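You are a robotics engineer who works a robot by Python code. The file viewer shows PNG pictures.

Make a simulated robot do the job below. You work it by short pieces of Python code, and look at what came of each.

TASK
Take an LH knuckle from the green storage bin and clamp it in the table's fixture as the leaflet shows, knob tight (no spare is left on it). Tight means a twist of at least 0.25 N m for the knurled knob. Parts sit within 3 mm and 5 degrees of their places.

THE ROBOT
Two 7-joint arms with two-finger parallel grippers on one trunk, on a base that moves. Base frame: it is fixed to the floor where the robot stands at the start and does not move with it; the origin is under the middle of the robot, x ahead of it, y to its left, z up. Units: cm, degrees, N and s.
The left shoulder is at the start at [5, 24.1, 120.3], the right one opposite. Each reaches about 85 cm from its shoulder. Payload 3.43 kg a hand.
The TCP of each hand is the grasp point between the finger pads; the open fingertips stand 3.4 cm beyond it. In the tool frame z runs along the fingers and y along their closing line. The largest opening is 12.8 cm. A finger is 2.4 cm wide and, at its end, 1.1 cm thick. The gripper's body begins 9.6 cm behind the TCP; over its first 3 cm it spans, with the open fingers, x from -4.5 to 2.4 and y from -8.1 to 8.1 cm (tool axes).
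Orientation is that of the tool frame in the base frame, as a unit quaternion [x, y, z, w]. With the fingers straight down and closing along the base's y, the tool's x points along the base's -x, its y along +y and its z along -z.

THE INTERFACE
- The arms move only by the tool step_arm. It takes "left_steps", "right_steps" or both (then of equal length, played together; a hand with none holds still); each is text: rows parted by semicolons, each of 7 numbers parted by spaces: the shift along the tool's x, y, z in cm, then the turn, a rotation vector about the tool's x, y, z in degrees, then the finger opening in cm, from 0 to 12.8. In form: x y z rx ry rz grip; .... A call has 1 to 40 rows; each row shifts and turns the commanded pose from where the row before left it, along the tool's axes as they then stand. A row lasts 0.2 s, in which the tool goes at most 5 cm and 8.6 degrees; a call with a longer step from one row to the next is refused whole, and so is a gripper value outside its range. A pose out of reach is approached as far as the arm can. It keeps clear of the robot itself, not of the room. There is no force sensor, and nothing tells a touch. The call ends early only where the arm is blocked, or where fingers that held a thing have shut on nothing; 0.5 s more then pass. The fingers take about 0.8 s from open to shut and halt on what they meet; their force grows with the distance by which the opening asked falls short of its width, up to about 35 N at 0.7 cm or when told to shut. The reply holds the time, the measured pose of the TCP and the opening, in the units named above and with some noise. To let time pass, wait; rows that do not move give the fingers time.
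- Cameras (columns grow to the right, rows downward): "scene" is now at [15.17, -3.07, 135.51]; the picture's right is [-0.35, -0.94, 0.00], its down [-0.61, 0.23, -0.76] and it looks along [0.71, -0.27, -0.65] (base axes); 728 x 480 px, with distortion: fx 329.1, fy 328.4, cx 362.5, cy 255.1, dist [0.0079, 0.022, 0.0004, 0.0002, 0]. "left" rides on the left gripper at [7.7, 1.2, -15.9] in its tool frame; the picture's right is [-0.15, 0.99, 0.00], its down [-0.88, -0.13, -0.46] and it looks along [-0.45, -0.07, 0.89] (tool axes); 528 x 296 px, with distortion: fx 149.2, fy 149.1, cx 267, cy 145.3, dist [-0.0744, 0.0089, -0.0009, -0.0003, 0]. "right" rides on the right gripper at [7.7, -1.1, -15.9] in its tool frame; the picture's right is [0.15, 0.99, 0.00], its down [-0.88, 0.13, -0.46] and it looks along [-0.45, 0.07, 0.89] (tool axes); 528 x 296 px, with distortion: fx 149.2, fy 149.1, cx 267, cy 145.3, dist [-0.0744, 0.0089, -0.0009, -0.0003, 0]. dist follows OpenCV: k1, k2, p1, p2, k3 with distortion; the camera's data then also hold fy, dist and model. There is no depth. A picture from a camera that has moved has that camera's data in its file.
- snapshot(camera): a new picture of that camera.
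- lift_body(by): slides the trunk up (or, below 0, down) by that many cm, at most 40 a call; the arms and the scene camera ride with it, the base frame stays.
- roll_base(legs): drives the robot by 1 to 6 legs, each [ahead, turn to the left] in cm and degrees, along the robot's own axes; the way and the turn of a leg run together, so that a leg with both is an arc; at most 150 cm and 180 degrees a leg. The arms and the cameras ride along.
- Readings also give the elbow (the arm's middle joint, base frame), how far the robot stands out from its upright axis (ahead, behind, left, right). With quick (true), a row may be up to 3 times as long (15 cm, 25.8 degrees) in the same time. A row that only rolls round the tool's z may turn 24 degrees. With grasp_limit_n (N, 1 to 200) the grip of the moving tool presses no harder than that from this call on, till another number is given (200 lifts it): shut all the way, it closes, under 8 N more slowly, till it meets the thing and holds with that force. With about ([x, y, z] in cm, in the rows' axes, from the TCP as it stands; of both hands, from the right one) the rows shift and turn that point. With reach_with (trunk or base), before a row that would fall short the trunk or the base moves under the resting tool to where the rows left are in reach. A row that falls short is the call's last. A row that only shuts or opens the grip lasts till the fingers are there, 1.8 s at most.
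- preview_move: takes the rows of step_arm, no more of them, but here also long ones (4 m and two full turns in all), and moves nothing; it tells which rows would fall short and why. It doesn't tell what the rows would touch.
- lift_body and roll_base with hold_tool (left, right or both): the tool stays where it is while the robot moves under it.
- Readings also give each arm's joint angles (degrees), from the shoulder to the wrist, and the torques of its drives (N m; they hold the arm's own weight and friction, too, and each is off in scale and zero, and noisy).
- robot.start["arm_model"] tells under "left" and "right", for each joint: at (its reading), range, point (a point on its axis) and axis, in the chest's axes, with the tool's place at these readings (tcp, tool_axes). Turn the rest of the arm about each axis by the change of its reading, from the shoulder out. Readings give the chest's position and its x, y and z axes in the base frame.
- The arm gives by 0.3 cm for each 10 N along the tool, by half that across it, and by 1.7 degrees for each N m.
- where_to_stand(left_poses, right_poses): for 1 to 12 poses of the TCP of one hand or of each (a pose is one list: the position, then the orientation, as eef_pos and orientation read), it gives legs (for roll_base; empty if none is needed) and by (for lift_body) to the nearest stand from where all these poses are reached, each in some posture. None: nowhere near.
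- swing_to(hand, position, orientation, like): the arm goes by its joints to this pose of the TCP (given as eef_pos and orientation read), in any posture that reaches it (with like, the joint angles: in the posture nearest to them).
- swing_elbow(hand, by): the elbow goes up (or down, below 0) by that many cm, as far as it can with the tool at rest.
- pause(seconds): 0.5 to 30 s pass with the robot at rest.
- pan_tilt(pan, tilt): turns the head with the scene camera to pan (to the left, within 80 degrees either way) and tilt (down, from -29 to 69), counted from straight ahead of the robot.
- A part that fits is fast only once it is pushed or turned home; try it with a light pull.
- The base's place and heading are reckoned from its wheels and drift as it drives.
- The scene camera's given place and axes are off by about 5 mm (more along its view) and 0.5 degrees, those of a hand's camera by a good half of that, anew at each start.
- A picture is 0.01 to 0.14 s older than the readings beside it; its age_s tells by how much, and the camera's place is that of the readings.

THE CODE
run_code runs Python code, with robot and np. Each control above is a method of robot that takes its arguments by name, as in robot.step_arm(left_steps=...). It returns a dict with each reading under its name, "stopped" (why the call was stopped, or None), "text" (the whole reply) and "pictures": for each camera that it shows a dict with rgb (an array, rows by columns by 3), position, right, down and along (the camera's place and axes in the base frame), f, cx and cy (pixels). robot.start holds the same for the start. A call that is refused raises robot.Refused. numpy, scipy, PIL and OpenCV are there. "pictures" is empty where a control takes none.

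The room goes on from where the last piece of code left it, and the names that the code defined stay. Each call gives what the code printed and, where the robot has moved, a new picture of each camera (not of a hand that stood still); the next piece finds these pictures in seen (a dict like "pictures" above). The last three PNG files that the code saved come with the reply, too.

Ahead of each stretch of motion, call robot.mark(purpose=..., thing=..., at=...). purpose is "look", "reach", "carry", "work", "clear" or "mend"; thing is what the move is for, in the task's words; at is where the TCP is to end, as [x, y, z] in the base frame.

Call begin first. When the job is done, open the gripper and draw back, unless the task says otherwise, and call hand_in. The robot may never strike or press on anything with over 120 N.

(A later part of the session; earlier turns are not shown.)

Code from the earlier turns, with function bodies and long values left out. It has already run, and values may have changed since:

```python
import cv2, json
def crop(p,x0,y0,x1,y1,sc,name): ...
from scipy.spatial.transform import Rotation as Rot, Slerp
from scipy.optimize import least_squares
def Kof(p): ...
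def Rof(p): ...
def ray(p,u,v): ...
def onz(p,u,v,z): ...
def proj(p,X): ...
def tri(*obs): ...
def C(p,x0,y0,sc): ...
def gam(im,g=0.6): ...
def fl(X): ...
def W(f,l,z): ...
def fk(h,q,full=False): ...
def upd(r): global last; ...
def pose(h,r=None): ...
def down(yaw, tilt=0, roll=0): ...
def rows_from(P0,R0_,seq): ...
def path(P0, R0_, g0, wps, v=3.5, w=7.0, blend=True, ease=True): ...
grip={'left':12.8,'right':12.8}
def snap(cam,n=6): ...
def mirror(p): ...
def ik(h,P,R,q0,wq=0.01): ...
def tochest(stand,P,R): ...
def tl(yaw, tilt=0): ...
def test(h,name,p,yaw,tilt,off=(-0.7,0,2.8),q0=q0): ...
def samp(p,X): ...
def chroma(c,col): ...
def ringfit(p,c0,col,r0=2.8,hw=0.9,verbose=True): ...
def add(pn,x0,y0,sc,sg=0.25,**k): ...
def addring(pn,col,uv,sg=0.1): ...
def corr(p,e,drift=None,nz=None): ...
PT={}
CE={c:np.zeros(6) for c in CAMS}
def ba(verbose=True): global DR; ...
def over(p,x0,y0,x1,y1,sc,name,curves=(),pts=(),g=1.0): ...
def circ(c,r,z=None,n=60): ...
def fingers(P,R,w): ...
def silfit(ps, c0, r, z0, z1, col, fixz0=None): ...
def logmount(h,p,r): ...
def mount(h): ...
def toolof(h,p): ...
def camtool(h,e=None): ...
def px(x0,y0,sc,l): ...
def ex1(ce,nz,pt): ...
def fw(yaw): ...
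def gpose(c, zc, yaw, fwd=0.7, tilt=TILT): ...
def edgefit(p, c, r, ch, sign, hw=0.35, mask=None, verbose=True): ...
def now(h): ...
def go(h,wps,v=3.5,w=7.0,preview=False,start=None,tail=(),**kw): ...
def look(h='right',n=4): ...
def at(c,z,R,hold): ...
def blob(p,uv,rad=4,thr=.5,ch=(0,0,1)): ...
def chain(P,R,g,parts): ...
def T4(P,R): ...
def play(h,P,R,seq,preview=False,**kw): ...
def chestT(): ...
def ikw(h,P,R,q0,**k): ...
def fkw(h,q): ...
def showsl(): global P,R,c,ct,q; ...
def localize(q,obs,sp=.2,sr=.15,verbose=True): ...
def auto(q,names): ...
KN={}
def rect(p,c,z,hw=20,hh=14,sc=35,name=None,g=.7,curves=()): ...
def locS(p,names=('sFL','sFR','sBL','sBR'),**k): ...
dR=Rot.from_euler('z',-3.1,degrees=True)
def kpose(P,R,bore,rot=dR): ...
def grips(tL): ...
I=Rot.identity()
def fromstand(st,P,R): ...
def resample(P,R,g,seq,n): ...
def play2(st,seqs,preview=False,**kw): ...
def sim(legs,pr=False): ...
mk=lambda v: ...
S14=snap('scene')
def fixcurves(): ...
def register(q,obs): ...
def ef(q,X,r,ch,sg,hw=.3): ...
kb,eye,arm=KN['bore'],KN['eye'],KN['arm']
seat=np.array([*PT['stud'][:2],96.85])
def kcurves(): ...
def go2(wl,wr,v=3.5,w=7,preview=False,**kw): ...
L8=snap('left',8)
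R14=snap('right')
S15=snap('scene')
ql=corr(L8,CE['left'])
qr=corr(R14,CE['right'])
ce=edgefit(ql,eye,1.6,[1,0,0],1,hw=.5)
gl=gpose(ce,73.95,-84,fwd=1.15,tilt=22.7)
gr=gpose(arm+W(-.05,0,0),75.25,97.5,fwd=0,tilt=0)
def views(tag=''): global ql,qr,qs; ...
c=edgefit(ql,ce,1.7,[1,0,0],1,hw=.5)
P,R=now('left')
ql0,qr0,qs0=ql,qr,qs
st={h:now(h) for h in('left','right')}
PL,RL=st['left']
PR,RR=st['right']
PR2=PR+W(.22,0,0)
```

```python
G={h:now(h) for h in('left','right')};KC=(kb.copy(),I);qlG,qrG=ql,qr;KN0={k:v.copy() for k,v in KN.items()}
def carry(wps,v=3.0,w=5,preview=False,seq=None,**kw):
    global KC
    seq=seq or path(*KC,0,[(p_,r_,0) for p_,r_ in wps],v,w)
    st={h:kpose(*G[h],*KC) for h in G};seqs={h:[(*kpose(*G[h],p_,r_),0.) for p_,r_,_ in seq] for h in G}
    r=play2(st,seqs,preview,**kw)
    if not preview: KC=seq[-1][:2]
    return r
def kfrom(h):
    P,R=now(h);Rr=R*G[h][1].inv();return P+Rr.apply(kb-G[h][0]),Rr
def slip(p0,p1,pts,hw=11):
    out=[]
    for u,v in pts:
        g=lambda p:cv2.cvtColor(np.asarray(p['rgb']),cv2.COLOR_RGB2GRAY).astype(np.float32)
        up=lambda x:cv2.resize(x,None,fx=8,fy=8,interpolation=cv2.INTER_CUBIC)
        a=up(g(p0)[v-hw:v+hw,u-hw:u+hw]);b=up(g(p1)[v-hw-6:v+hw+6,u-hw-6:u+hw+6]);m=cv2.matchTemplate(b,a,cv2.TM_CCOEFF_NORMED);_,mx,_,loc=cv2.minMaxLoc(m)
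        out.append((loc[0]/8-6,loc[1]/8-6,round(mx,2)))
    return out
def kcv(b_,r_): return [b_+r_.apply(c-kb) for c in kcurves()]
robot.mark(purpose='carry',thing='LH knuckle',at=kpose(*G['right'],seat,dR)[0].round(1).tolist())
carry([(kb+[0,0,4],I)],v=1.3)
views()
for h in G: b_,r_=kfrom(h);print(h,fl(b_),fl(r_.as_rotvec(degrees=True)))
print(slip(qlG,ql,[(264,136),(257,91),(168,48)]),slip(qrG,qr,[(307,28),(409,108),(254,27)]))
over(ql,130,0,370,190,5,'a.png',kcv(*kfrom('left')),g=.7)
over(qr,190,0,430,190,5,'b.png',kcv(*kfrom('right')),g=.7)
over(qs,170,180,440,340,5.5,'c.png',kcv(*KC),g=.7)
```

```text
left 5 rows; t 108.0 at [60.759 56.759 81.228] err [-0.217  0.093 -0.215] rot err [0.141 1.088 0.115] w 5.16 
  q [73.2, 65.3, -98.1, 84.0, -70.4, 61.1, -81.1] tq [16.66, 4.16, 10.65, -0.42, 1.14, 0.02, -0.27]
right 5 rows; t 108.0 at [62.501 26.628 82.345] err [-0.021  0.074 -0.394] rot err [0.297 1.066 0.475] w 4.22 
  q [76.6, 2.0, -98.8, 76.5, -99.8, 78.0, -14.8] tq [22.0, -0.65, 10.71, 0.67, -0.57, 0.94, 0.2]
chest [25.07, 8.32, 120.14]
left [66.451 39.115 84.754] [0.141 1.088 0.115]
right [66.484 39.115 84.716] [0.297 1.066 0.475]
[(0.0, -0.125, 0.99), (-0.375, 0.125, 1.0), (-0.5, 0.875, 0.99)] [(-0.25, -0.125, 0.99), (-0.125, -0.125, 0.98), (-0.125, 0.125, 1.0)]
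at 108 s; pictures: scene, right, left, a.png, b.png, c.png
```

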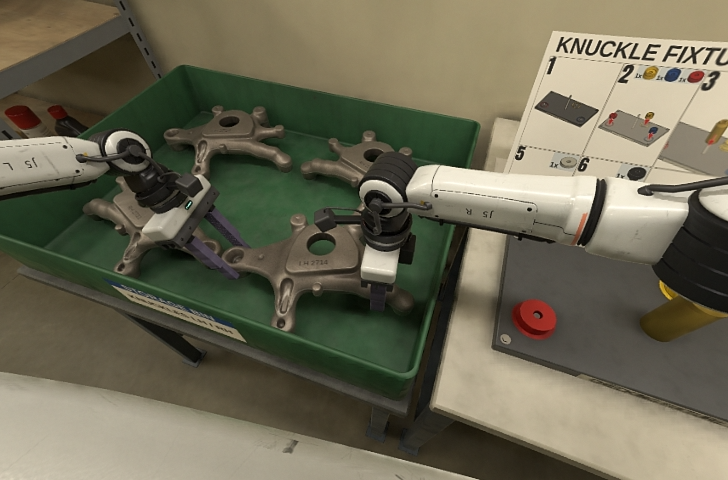

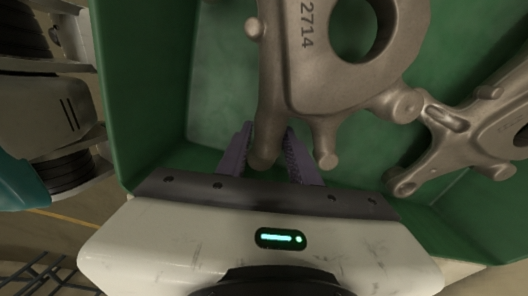

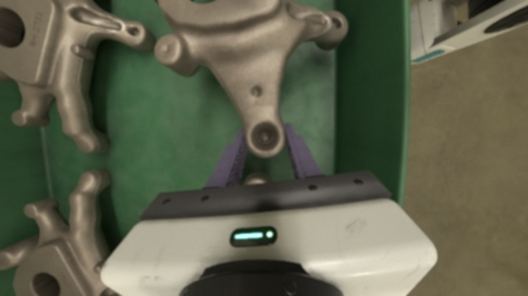

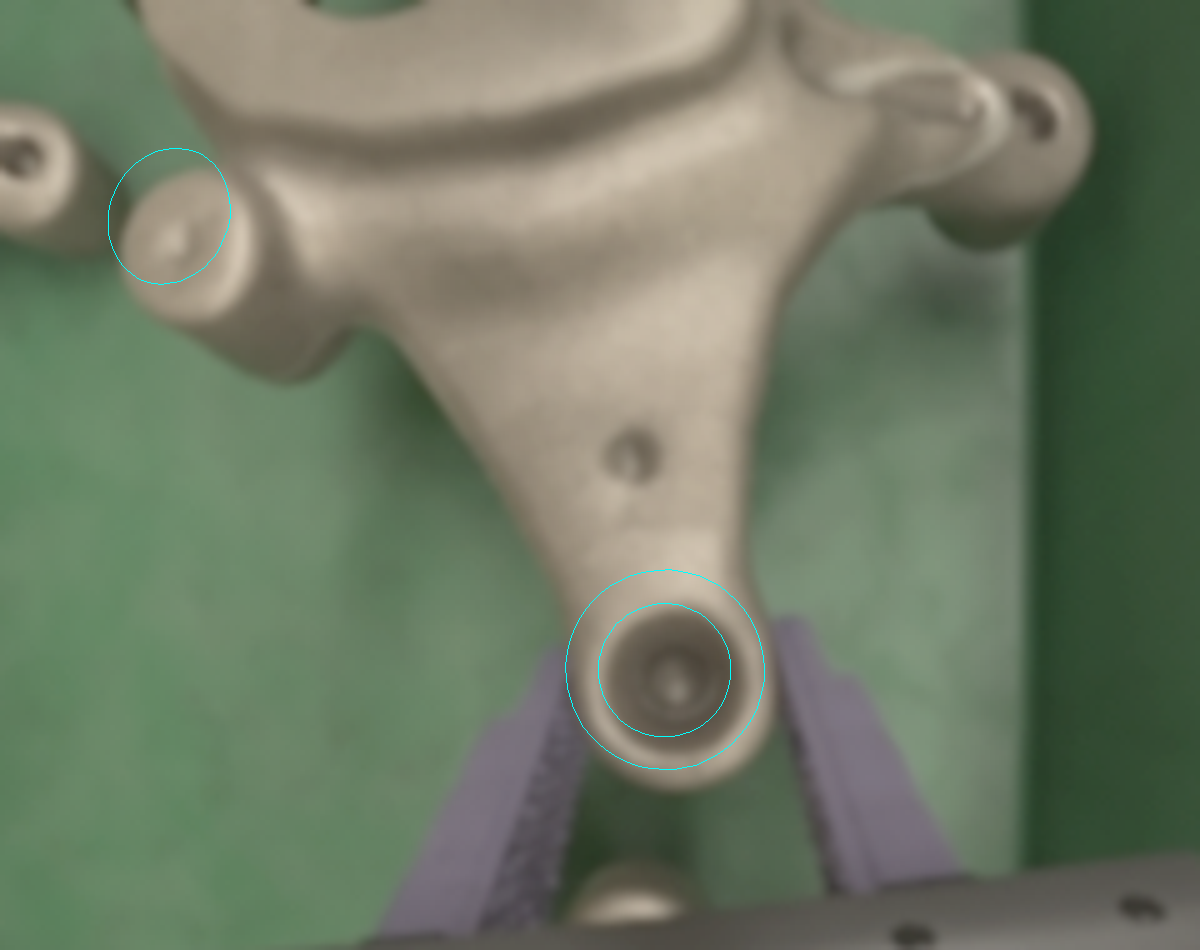

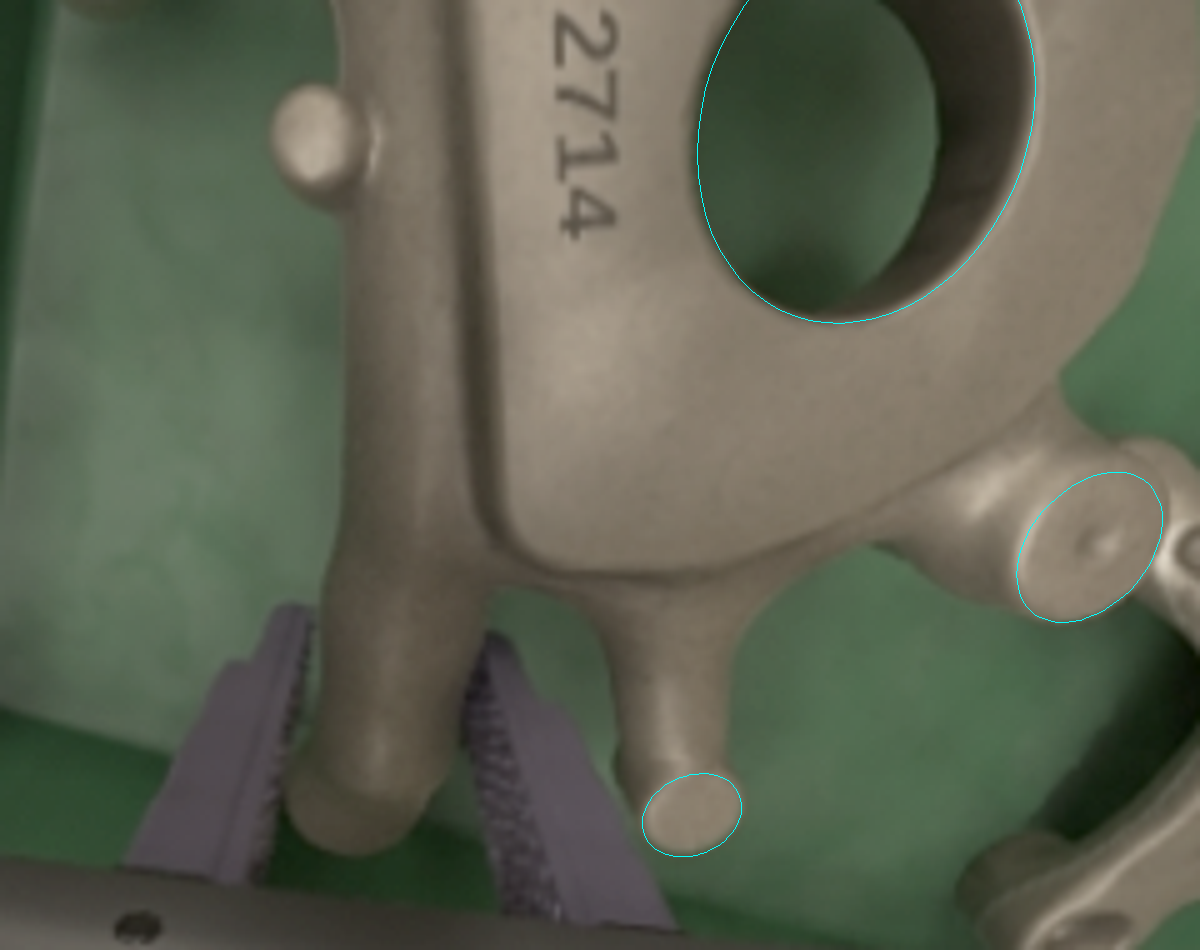

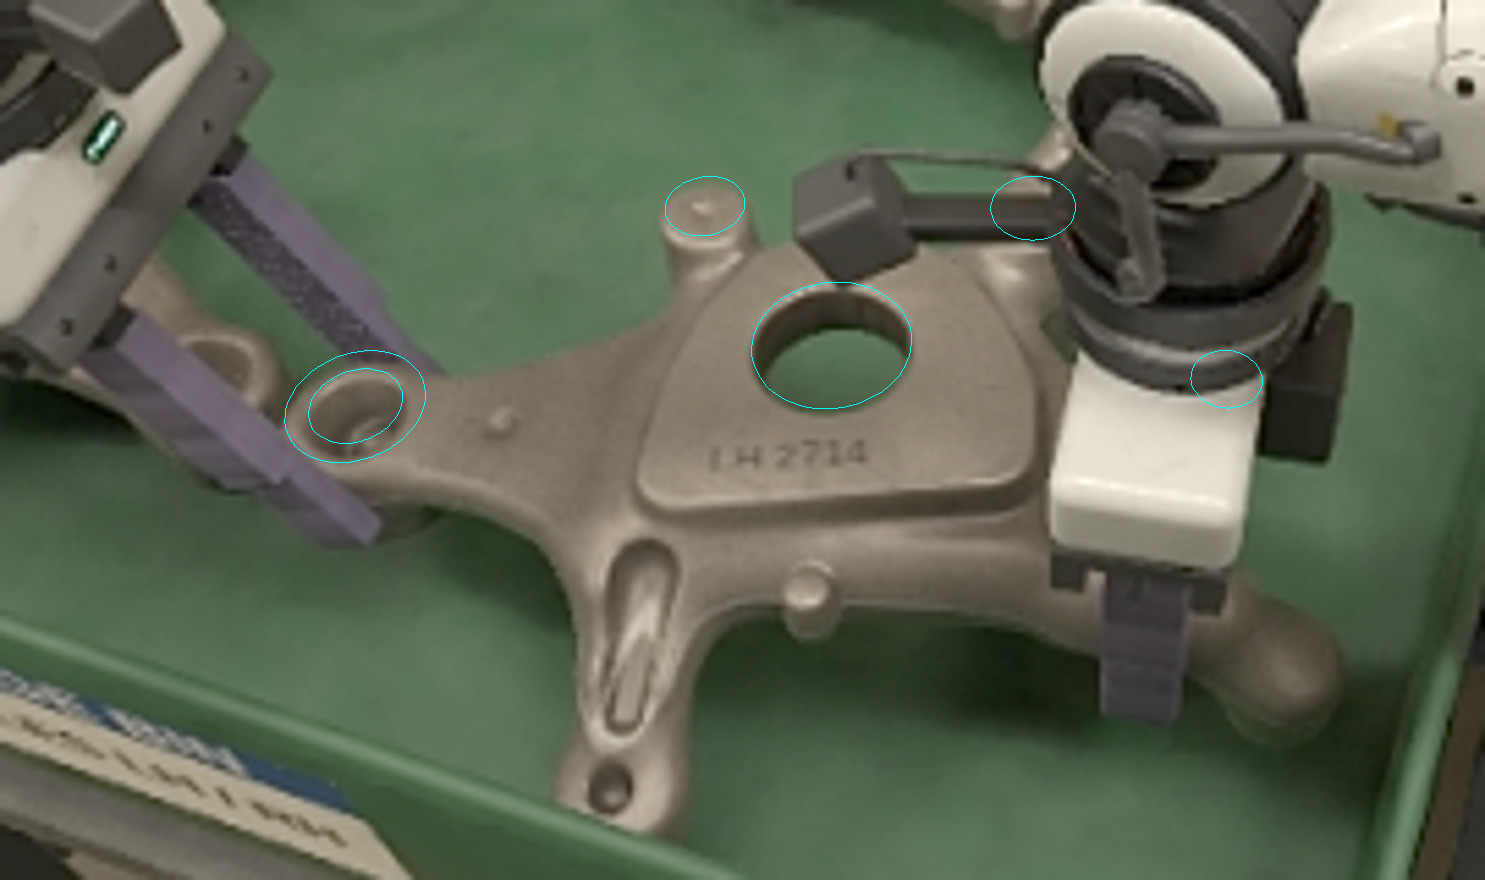

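```python
comp=Rot.from_rotvec(-W(.2,1.1,.3),degrees=True)
wps=[(kb+W(.5,0,18),comp),(W(66.5,14,109.8),dR*comp),(seat+[0,0,13],dR*comp),(seat+[0,0,8.3],dR*comp)]
r=carry(wps,v=3.0,preview=True)
if 'every row' in r['text']:
    carry(wps,v=3.0)
    robot.mark(purpose='look',thing='fixture',at=now('right')[0].round(1).tolist())
    upd(robot.pan_tilt(pan=-42,tilt=45))
    views()
    for h in G: b_,r_=kfrom(h);print(h,fl(b_),fl(r_.as_rotvec(degrees=True)))
    print(slip(qlG,ql,[(264,136),(257,91),(168,48)]),slip(qrG,qr,[(307,28),(409,108),(254,27)]))
    over(ql,130,0,370,190,5,'a.png',kcv(*kfrom('left'))+fixcurves(),g=.7)
    over(qr,190,0,430,190,5,'b.png',kcv(*kfrom('right'))+fixcurves()+[circ(PT['stud'],.5)],g=.7)
    over(qs,200,130,520,380,4.5,'c.png',kcv(*kfrom('right'))+fixcurves(),g=.7)
```

```text
26 every row is in reach
left 26 rows; t 113.7 at [ 62.011   3.821 101.048] err [ 0.199 -0.124 -0.258] rot err [ 0.58   1.149 -1.032] w 5.17 
  q [98.3, -2.2, -94.0, 82.4, -76.9, 64.8, -12.0] tq [19.93, 2.54, 13.33, -3.63, -0.27, -2.44, 0.17]
right 26 rows; t 113.7 at [ 61.564 -26.131 102.496] err [ 0.019  0.07  -0.239] rot err [ 0.333  0.198 -0.007] w 4.28 
  q [90.5, 89.3, -79.1, 108.1, -86.8, 100.1, -68.3] tq [12.38, 0.08, 12.17, 0.01, 0.08, 0.23, 0.15]
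chest [24.79, 8.19, 120.12]
left [ 66.066 -14.12  104.762] [ 0.22  -0.056 -4.267]
right [ 66.299 -14.079 104.871] [ 0.074 -0.769 -3.432]
[(-0.125, -0.125, 0.97), (-0.75, 0.375, 0.95), (-0.75, 2.875, 0.79)] [(0.875, 0.5, 0.99), (-3.5, -3.5, 0.41), (1.5, 0.375, 0.8)]
at 115 s; pictures: scene, right, left, a.png, b.png, c.png
```

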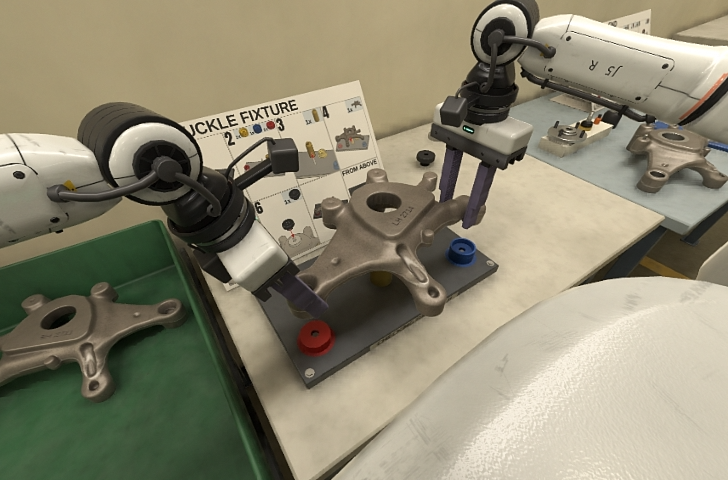

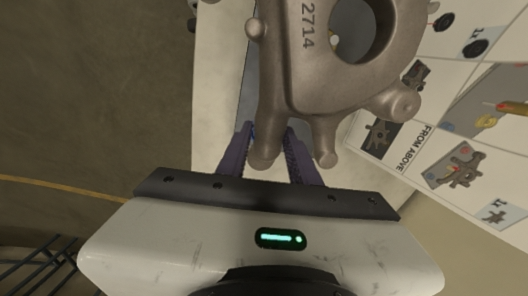

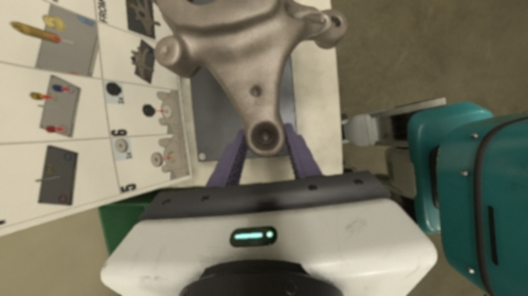

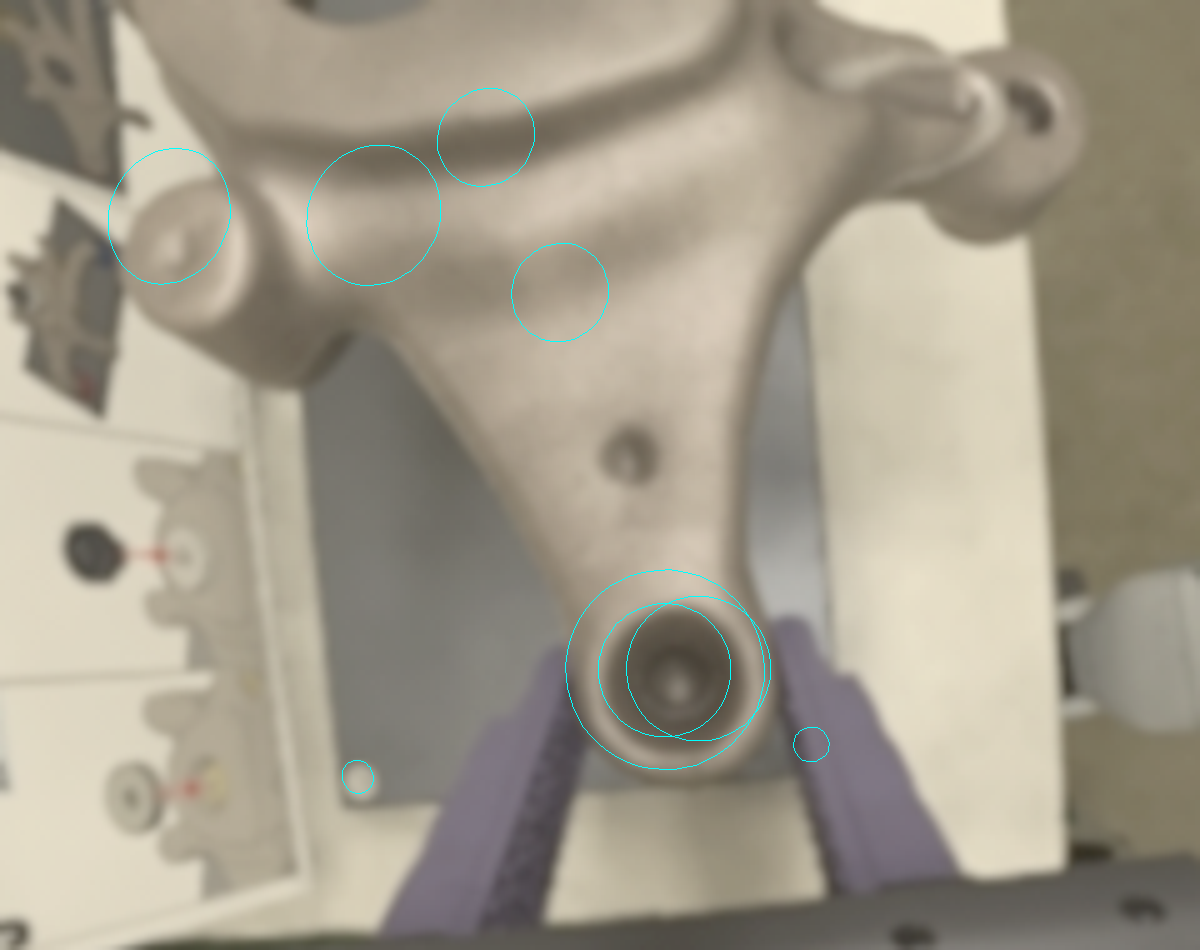

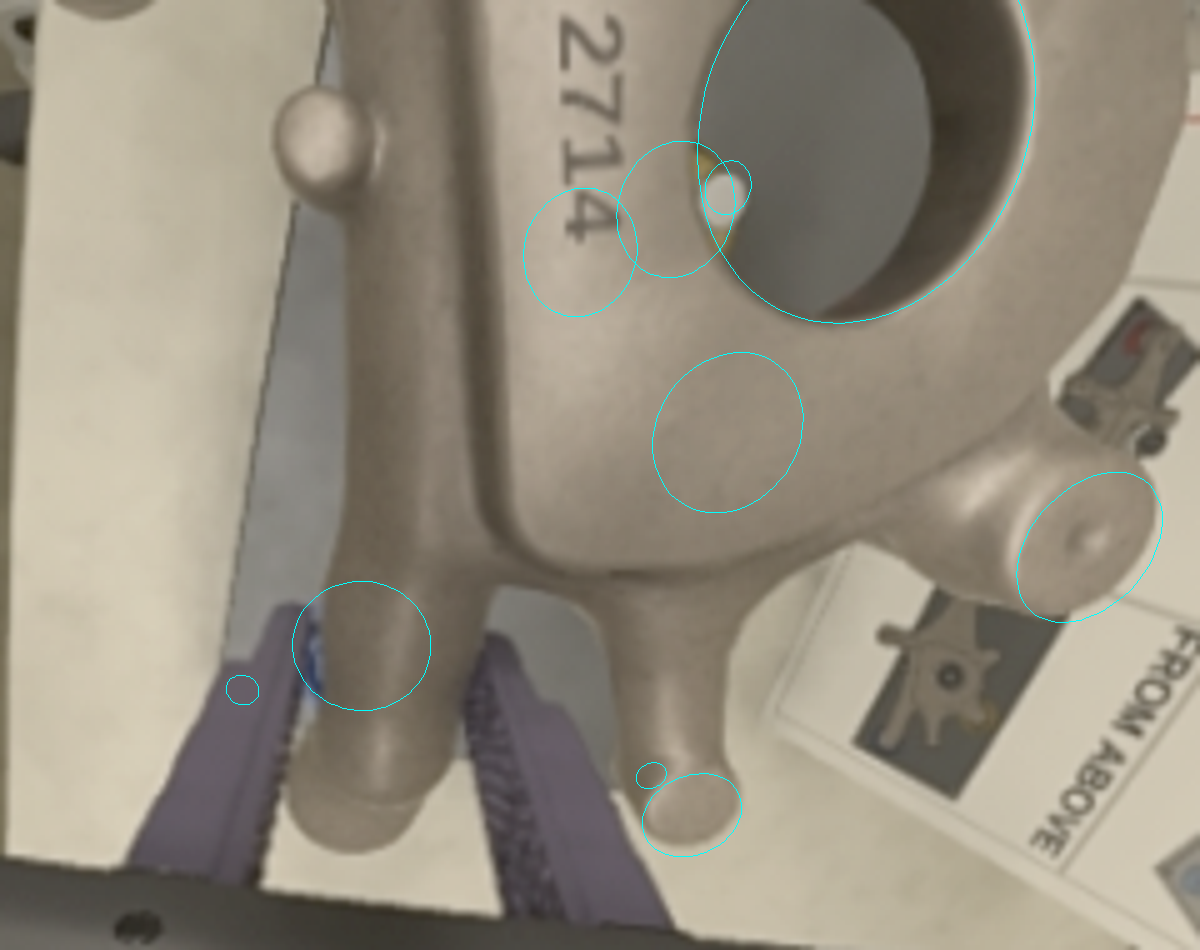

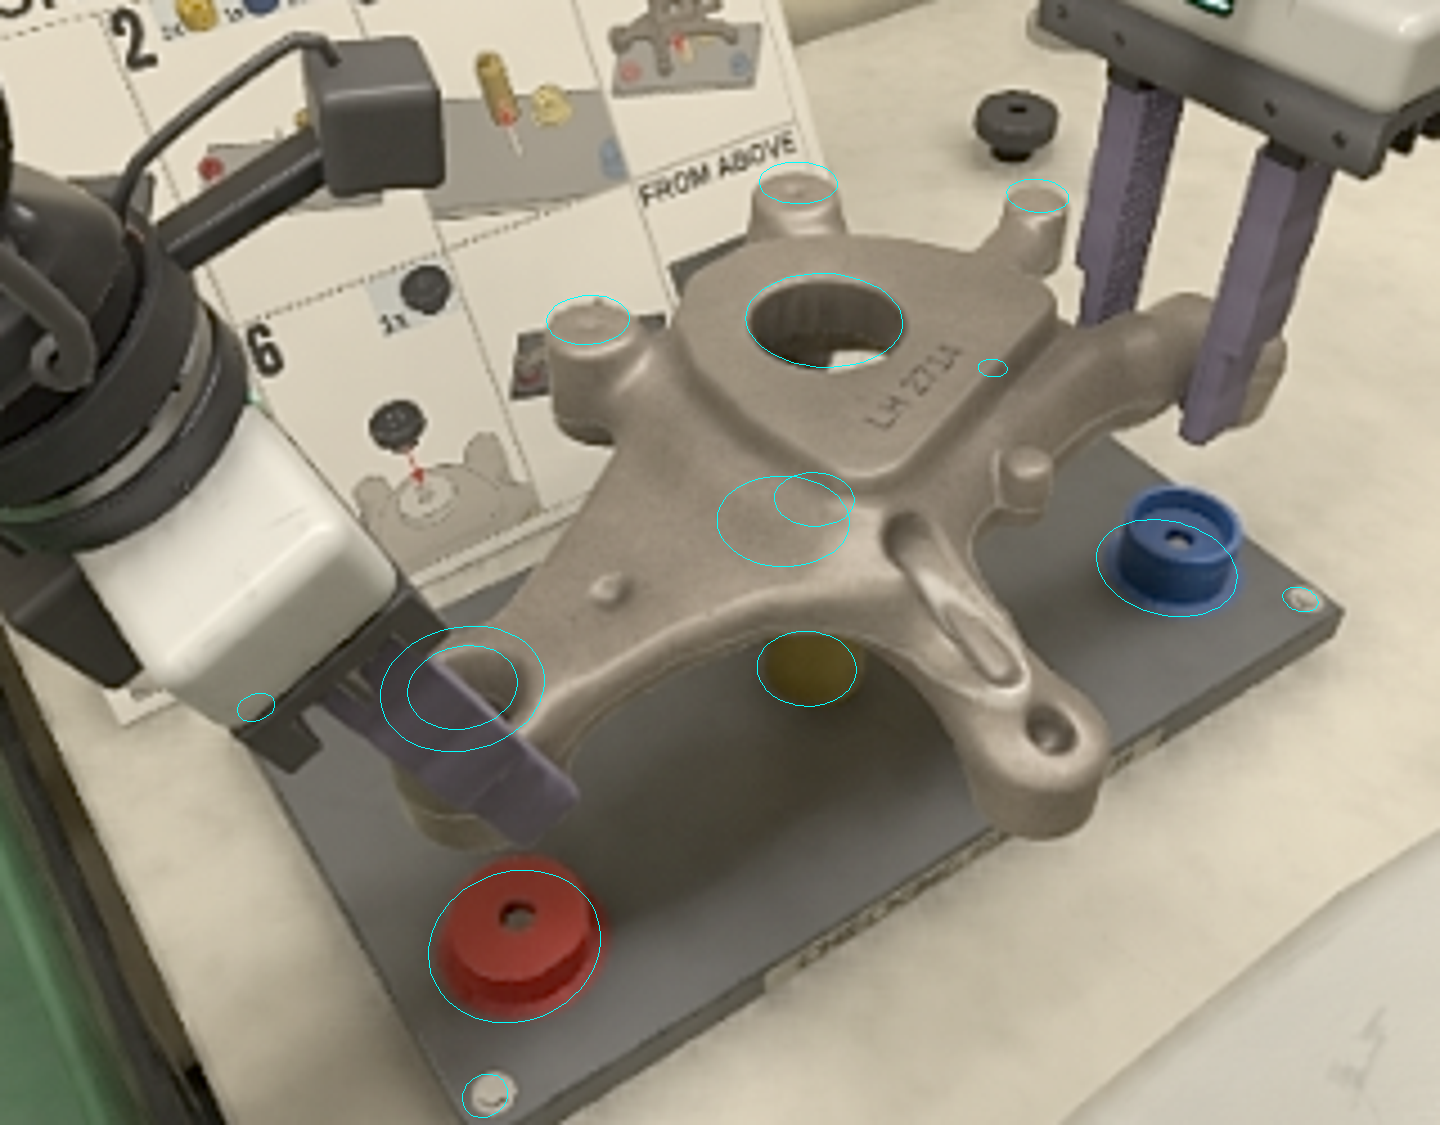

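```python
crop(gam(qs['rgb'],.75),310,160,460,320,8,'a.png')
crop(gam(qr['rgb'],.75),230,0,430,180,6,'b.png')
crop(gam(qrG['rgb'],.6),230,0,430,180,6,'c.png')
```

```text
at 115 s; pictures: a.png, b.png, c.png
```

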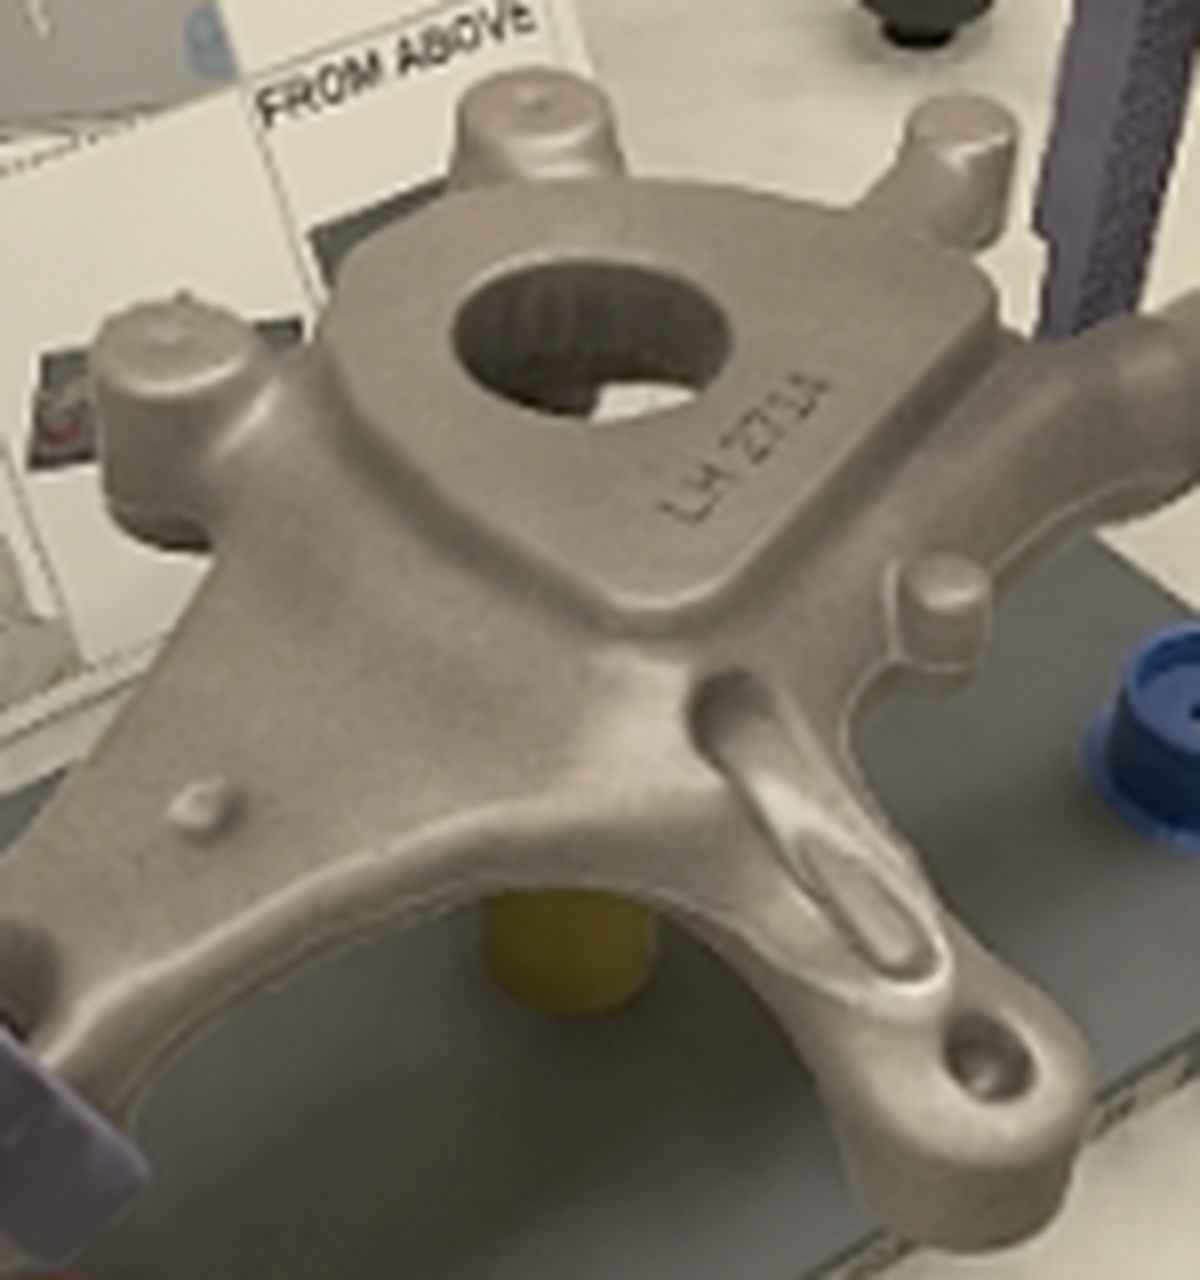

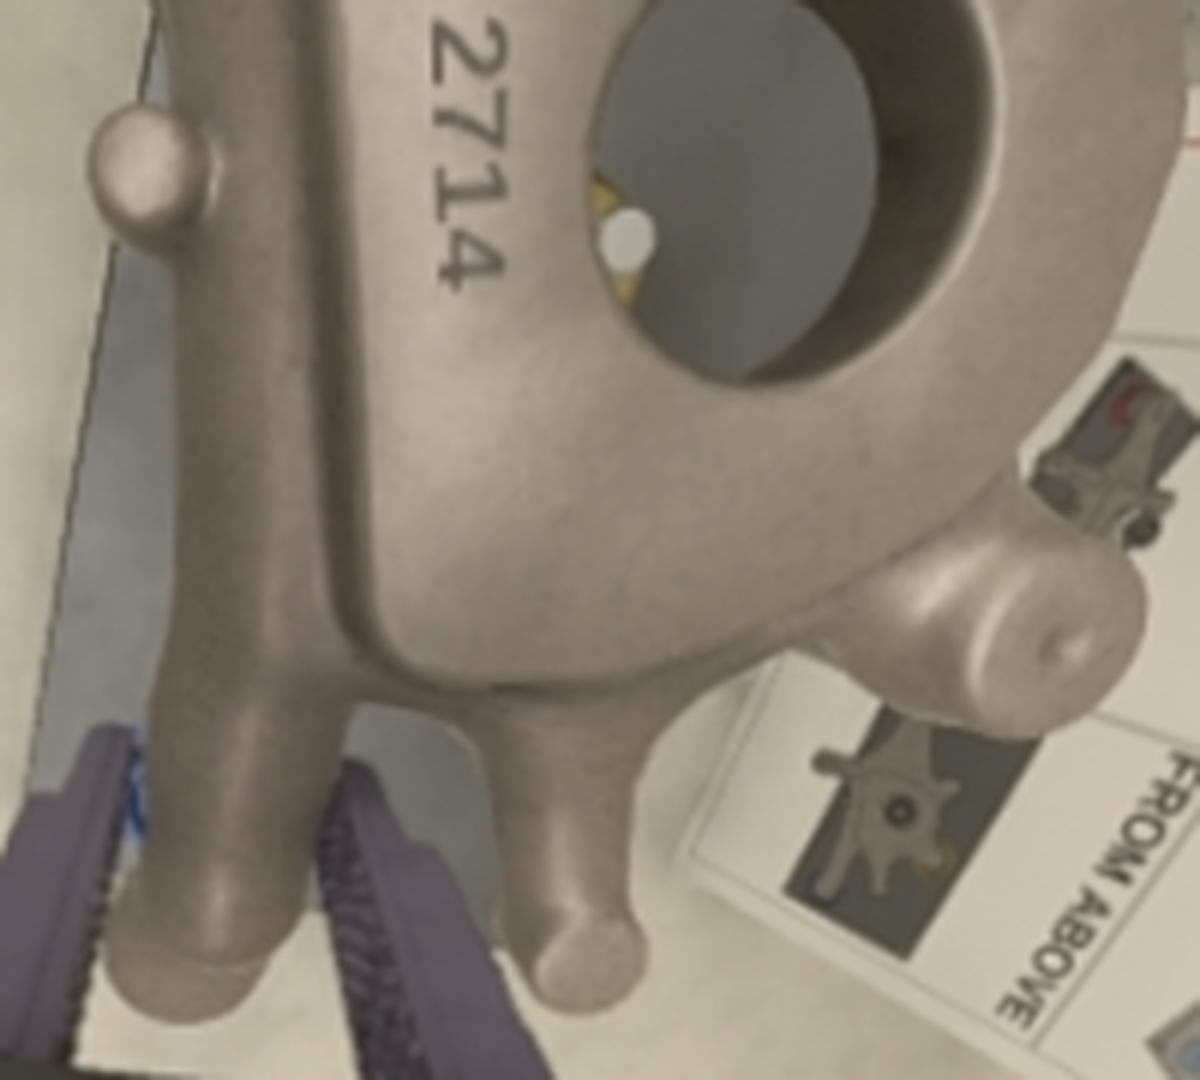

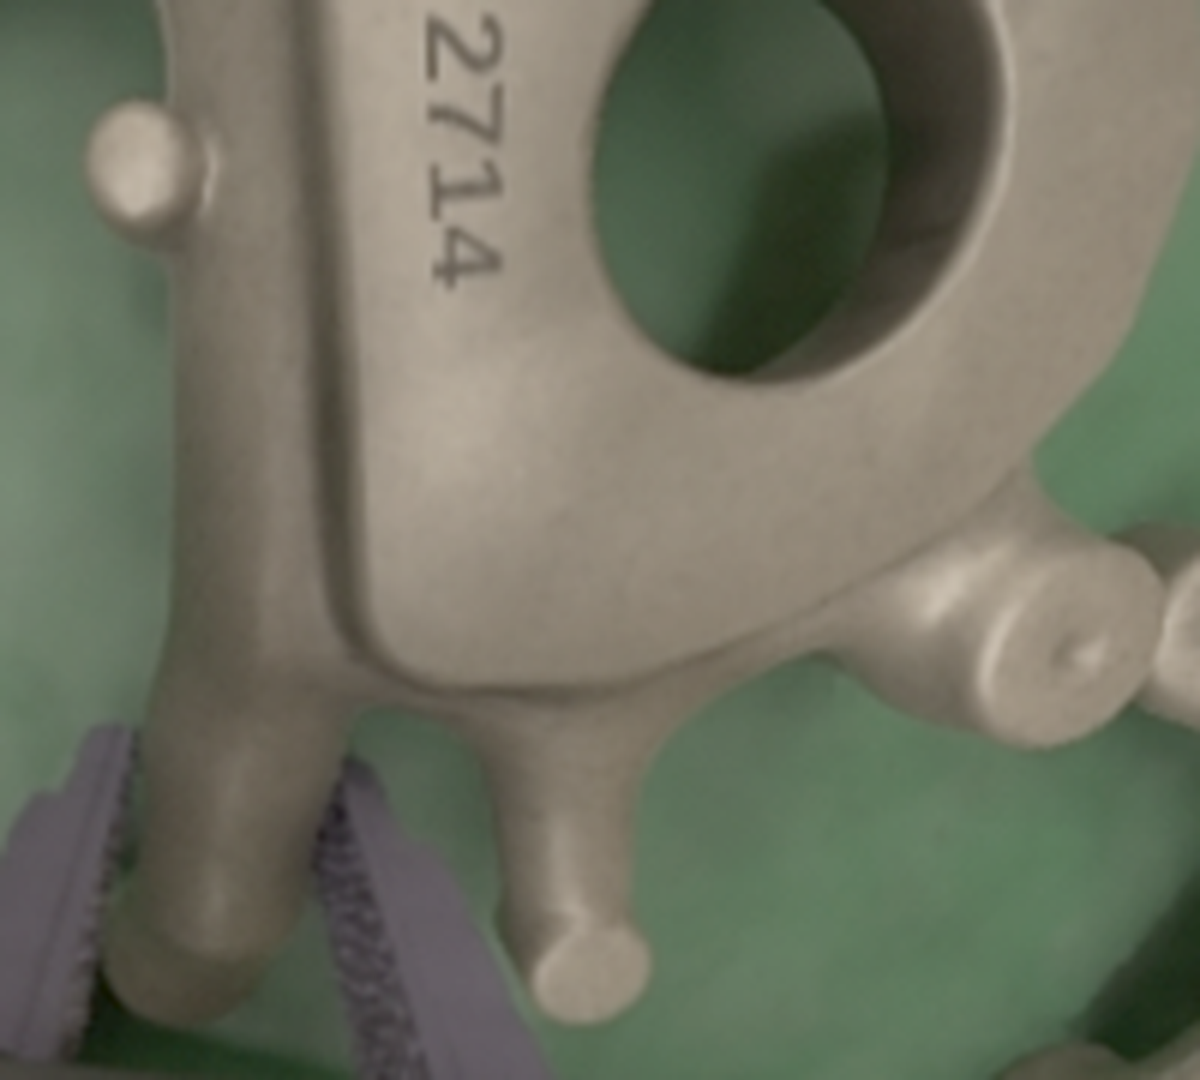

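```python
g_=px(230,0,6,[(1075,643),(591,974),(141,160),(461,272),(1005,110),(592,190),(175,1024)])
qrGc=localize(qrG,list(zip([KN['bY'],KN['thumb'],KN['nub']],g_[:3]))+[(kb,proj(qrG,W(66.484,39.048,81.12))[0])])
MR=np.array([onz(qrGc,*u,z) for u,z in zip(g_,[KN['bY'][2],KN['thumb'][2],KN['nub'][2],81.12,81.05,81.05,75])])
MS=np.array([KN[k] for k in('bore','bY','bL','thumb','nub','feye')])
z6=np.zeros(6)
def kfit(views_):
    b0,r0=kfrom('right')
    def un(v): return b0+v[:3],Rot.from_rotvec(v[3:6],degrees=True)*r0
    def f(v):
        b_,r_=un(v);res=[]
        for i,(q,M,U,X,UX) in enumerate(views_):
            nz=v[6+6*i:12+6*i];qq=corr(q,z6,None,nz)
            res+=[(proj(qq,b_+r_.apply(M-kb))-U).ravel()/.4,(proj(qq,X)-UX).ravel()/.25]
        return np.r_[np.concatenate(res),v[6:]/np.tile([.25,.25,.2,.2,.2,.25],len(views_)),v[:6]/[.5,.5,.3,2,2,2]]
    o=least_squares(f,np.zeros(6+6*len(views_)),loss='soft_l1',f_scale=2);b_,r_=un(o.x)
    print('res',o.fun.round(1));print('sd',np.sqrt(np.diag(np.linalg.inv(o.jac.T@o.jac)))[:6])
    print('bore-seat',fl(b_-seat),'rot vs target',fl((r_*dR.inv()).as_rotvec(degrees=True)))
    for n,m in(('eye','rring'),('bY','yring')): X=b_+r_.apply([*KN[n][:2],72.9]-kb);print(n,'foot',fl(X-[*PT[m][:2],88.6]))
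    return b_,r_,[corr(v_[0],z6,None,o.x[6+6*i:12+6*i]) for i,v_ in enumerate(views_)]
FX=np.array([PT['sFL'],PT['sFR'],[*PT['bring'][:2],88.6],[*PT['rring'][:2],88.6]])
b_,r_,(qsc,qrc)=kfit([(qs,MS,px(310,160,8,[(593,339),(535,105),(173,343),(963,122),(948,581),(988,1058)]),FX,px(200,130,4.5,[(492,1093),(1302,599),(1179,539),(518,914)])),
 (qr,MR,px(230,0,6,[(1060,637),(591,965),(146,163),(466,275),(997,110),(591,190),(178,1023)]),np.array([PT['stud']]),px(230,0,6,[(627,240)]))])
# arm foot as seen from this stand before the grip
q14=corr(S14,CE['scene']);ft=kb+dR.inv().apply(PT['bring']-PT['stud']);fy=kb+dR.inv().apply(PT['yring']-PT['stud'])
over(q14,370,280,425,335,14,'a.png',[circ(ft,1.7,72.9),circ(ft,1.8,75.5)],g=.6)
over(qrGc,235,125,300,180,14,'b.png',[circ(ft,1.7,72.9),circ(ft,1.8,75.5)],g=.6)
```

```text
loc [-0.014 -0.227  0.185] [0.137 0.117 0.085] res px [-1.13  1.    0.39 -0.8  -0.4   0.67  1.04 -0.99]
res [-2.2  0.3  0.7 -1.1 -1.9  0.4 -0.5  0.1  3.5  0.3 -2.1 -2.6  1.  -0.7  1.8  0.6 -0.4  0.4 -0.5  1.   1.3 -1.1  0.3  0.2 -1.2 -0.2 -1.  -0.4 -0.9
  1.   0.5  1.  -0.6 -0.7  1.4 -0.2  1.6  1.1  0.9 -0.2  1.7  0.  -0.2  0.6  0.9  0.3 -0.9  0.3  0.3  0.7 -0.6  0.2  0.5  0.2]
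sd [0.052 0.03  0.072 0.258 0.289 0.194]
bore-seat [0.052 0.284 7.852] rot vs target [0.117 0.242 0.031]
eye foot [-0.003  0.267  7.934]
bY foot [-0.119  0.231  7.84 ]
at 115 s; pictures: a.png, b.png
```

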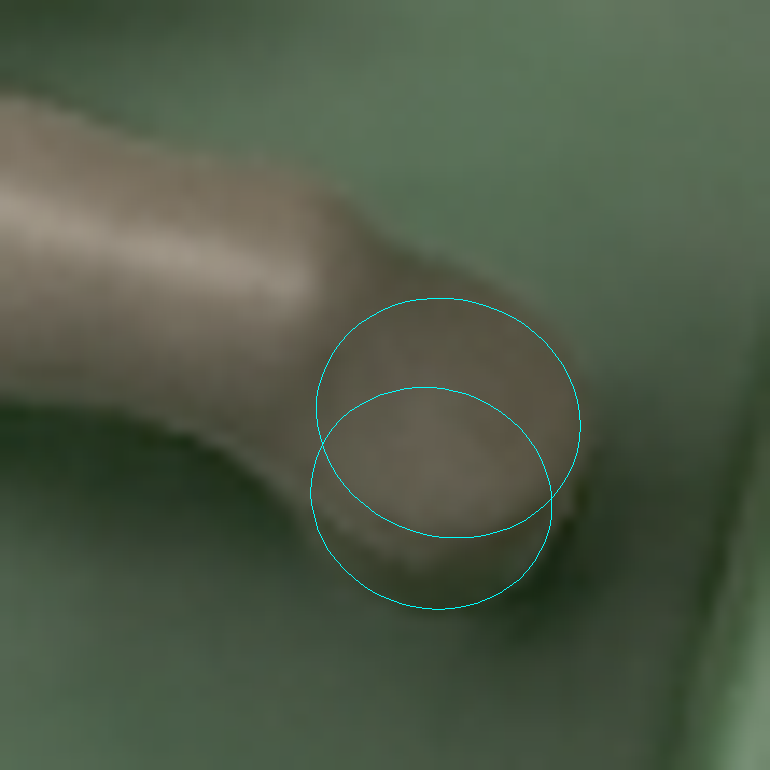

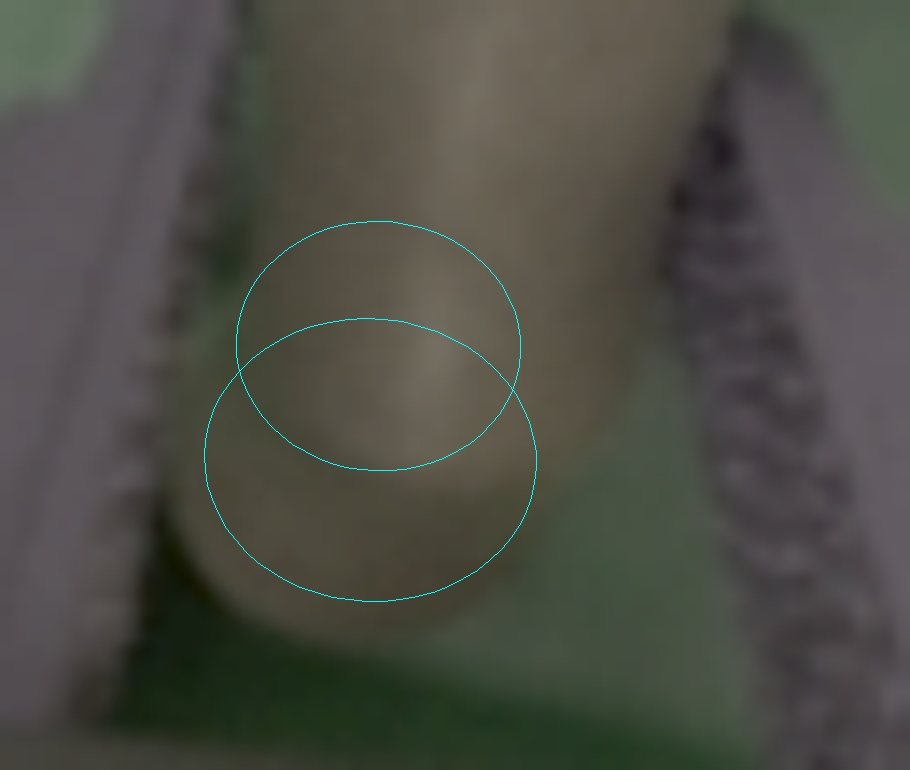

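```python
d=W(-.04,-.27,0);rn=Rot.from_rotvec(-W(.1,.35,0),degrees=True)*KC[1]
carry([(KC[0]+d+[0,0,-1.5],rn),(KC[0]+d+[0,0,-6.2],rn)],v=1.3)
views()
b1,r1=kfrom('right');print(fl(b1),fl(r1.as_rotvec(degrees=True)))
tg=kcv(seat+[0,0,1.65],dR)+[circ(PT['bring'],1.7,90.25),circ(PT['bring'],2.45,89.5),circ(PT['stud'],.5),circ(PT['sFL'],.72),circ(PT['sFR'],.72),circ(PT['rring'],2.45,88.6)]
over(qs,280,190,505,390,6.5,'a.png',tg,g=.75)
over(qr,230,0,430,180,6,'b.png',[circ(PT['stud'],.5),circ(PT['stud'],1.5,96.64),circ(PT['bring'],2.45,89.5)],g=.75)
over(ql,130,0,370,190,5,'c.png',[circ(PT['rring'],2.45,88.6),circ(PT['sBL'],.72),circ(PT['sFL'],.72)],g=.7)
```

```text
left 6 rows; t 117.6 at [61.597  3.639 94.723] err [-0.2   -0.028 -0.324] rot err [-0.059  0.255 -0.533] w 5.15 
  q [92.6, -2.3, -99.7, 84.2, -84.0, 57.3, -9.7] tq [19.11, 3.19, 12.58, -2.93, -0.64, -1.9, 0.44]
right 6 rows; t 117.6 at [ 61.538 -26.478  96.507] err [ 0.019 -0.003 -0.021] rot err [0.357 0.226 0.103] w 4.28 
  q [83.8, 90.8, -84.1, 109.3, -90.5, 88.7, -68.9] tq [11.77, 3.58, 11.96, -0.08, -0.07, 0.58, 0.19]
chest [24.85, 8.07, 120.48]
[ 66.24  -14.265  98.987] [ 0.032 -1.211 -3.3  ]
at 118 s; pictures: scene, right, left, a.png, b.png, c.png
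```

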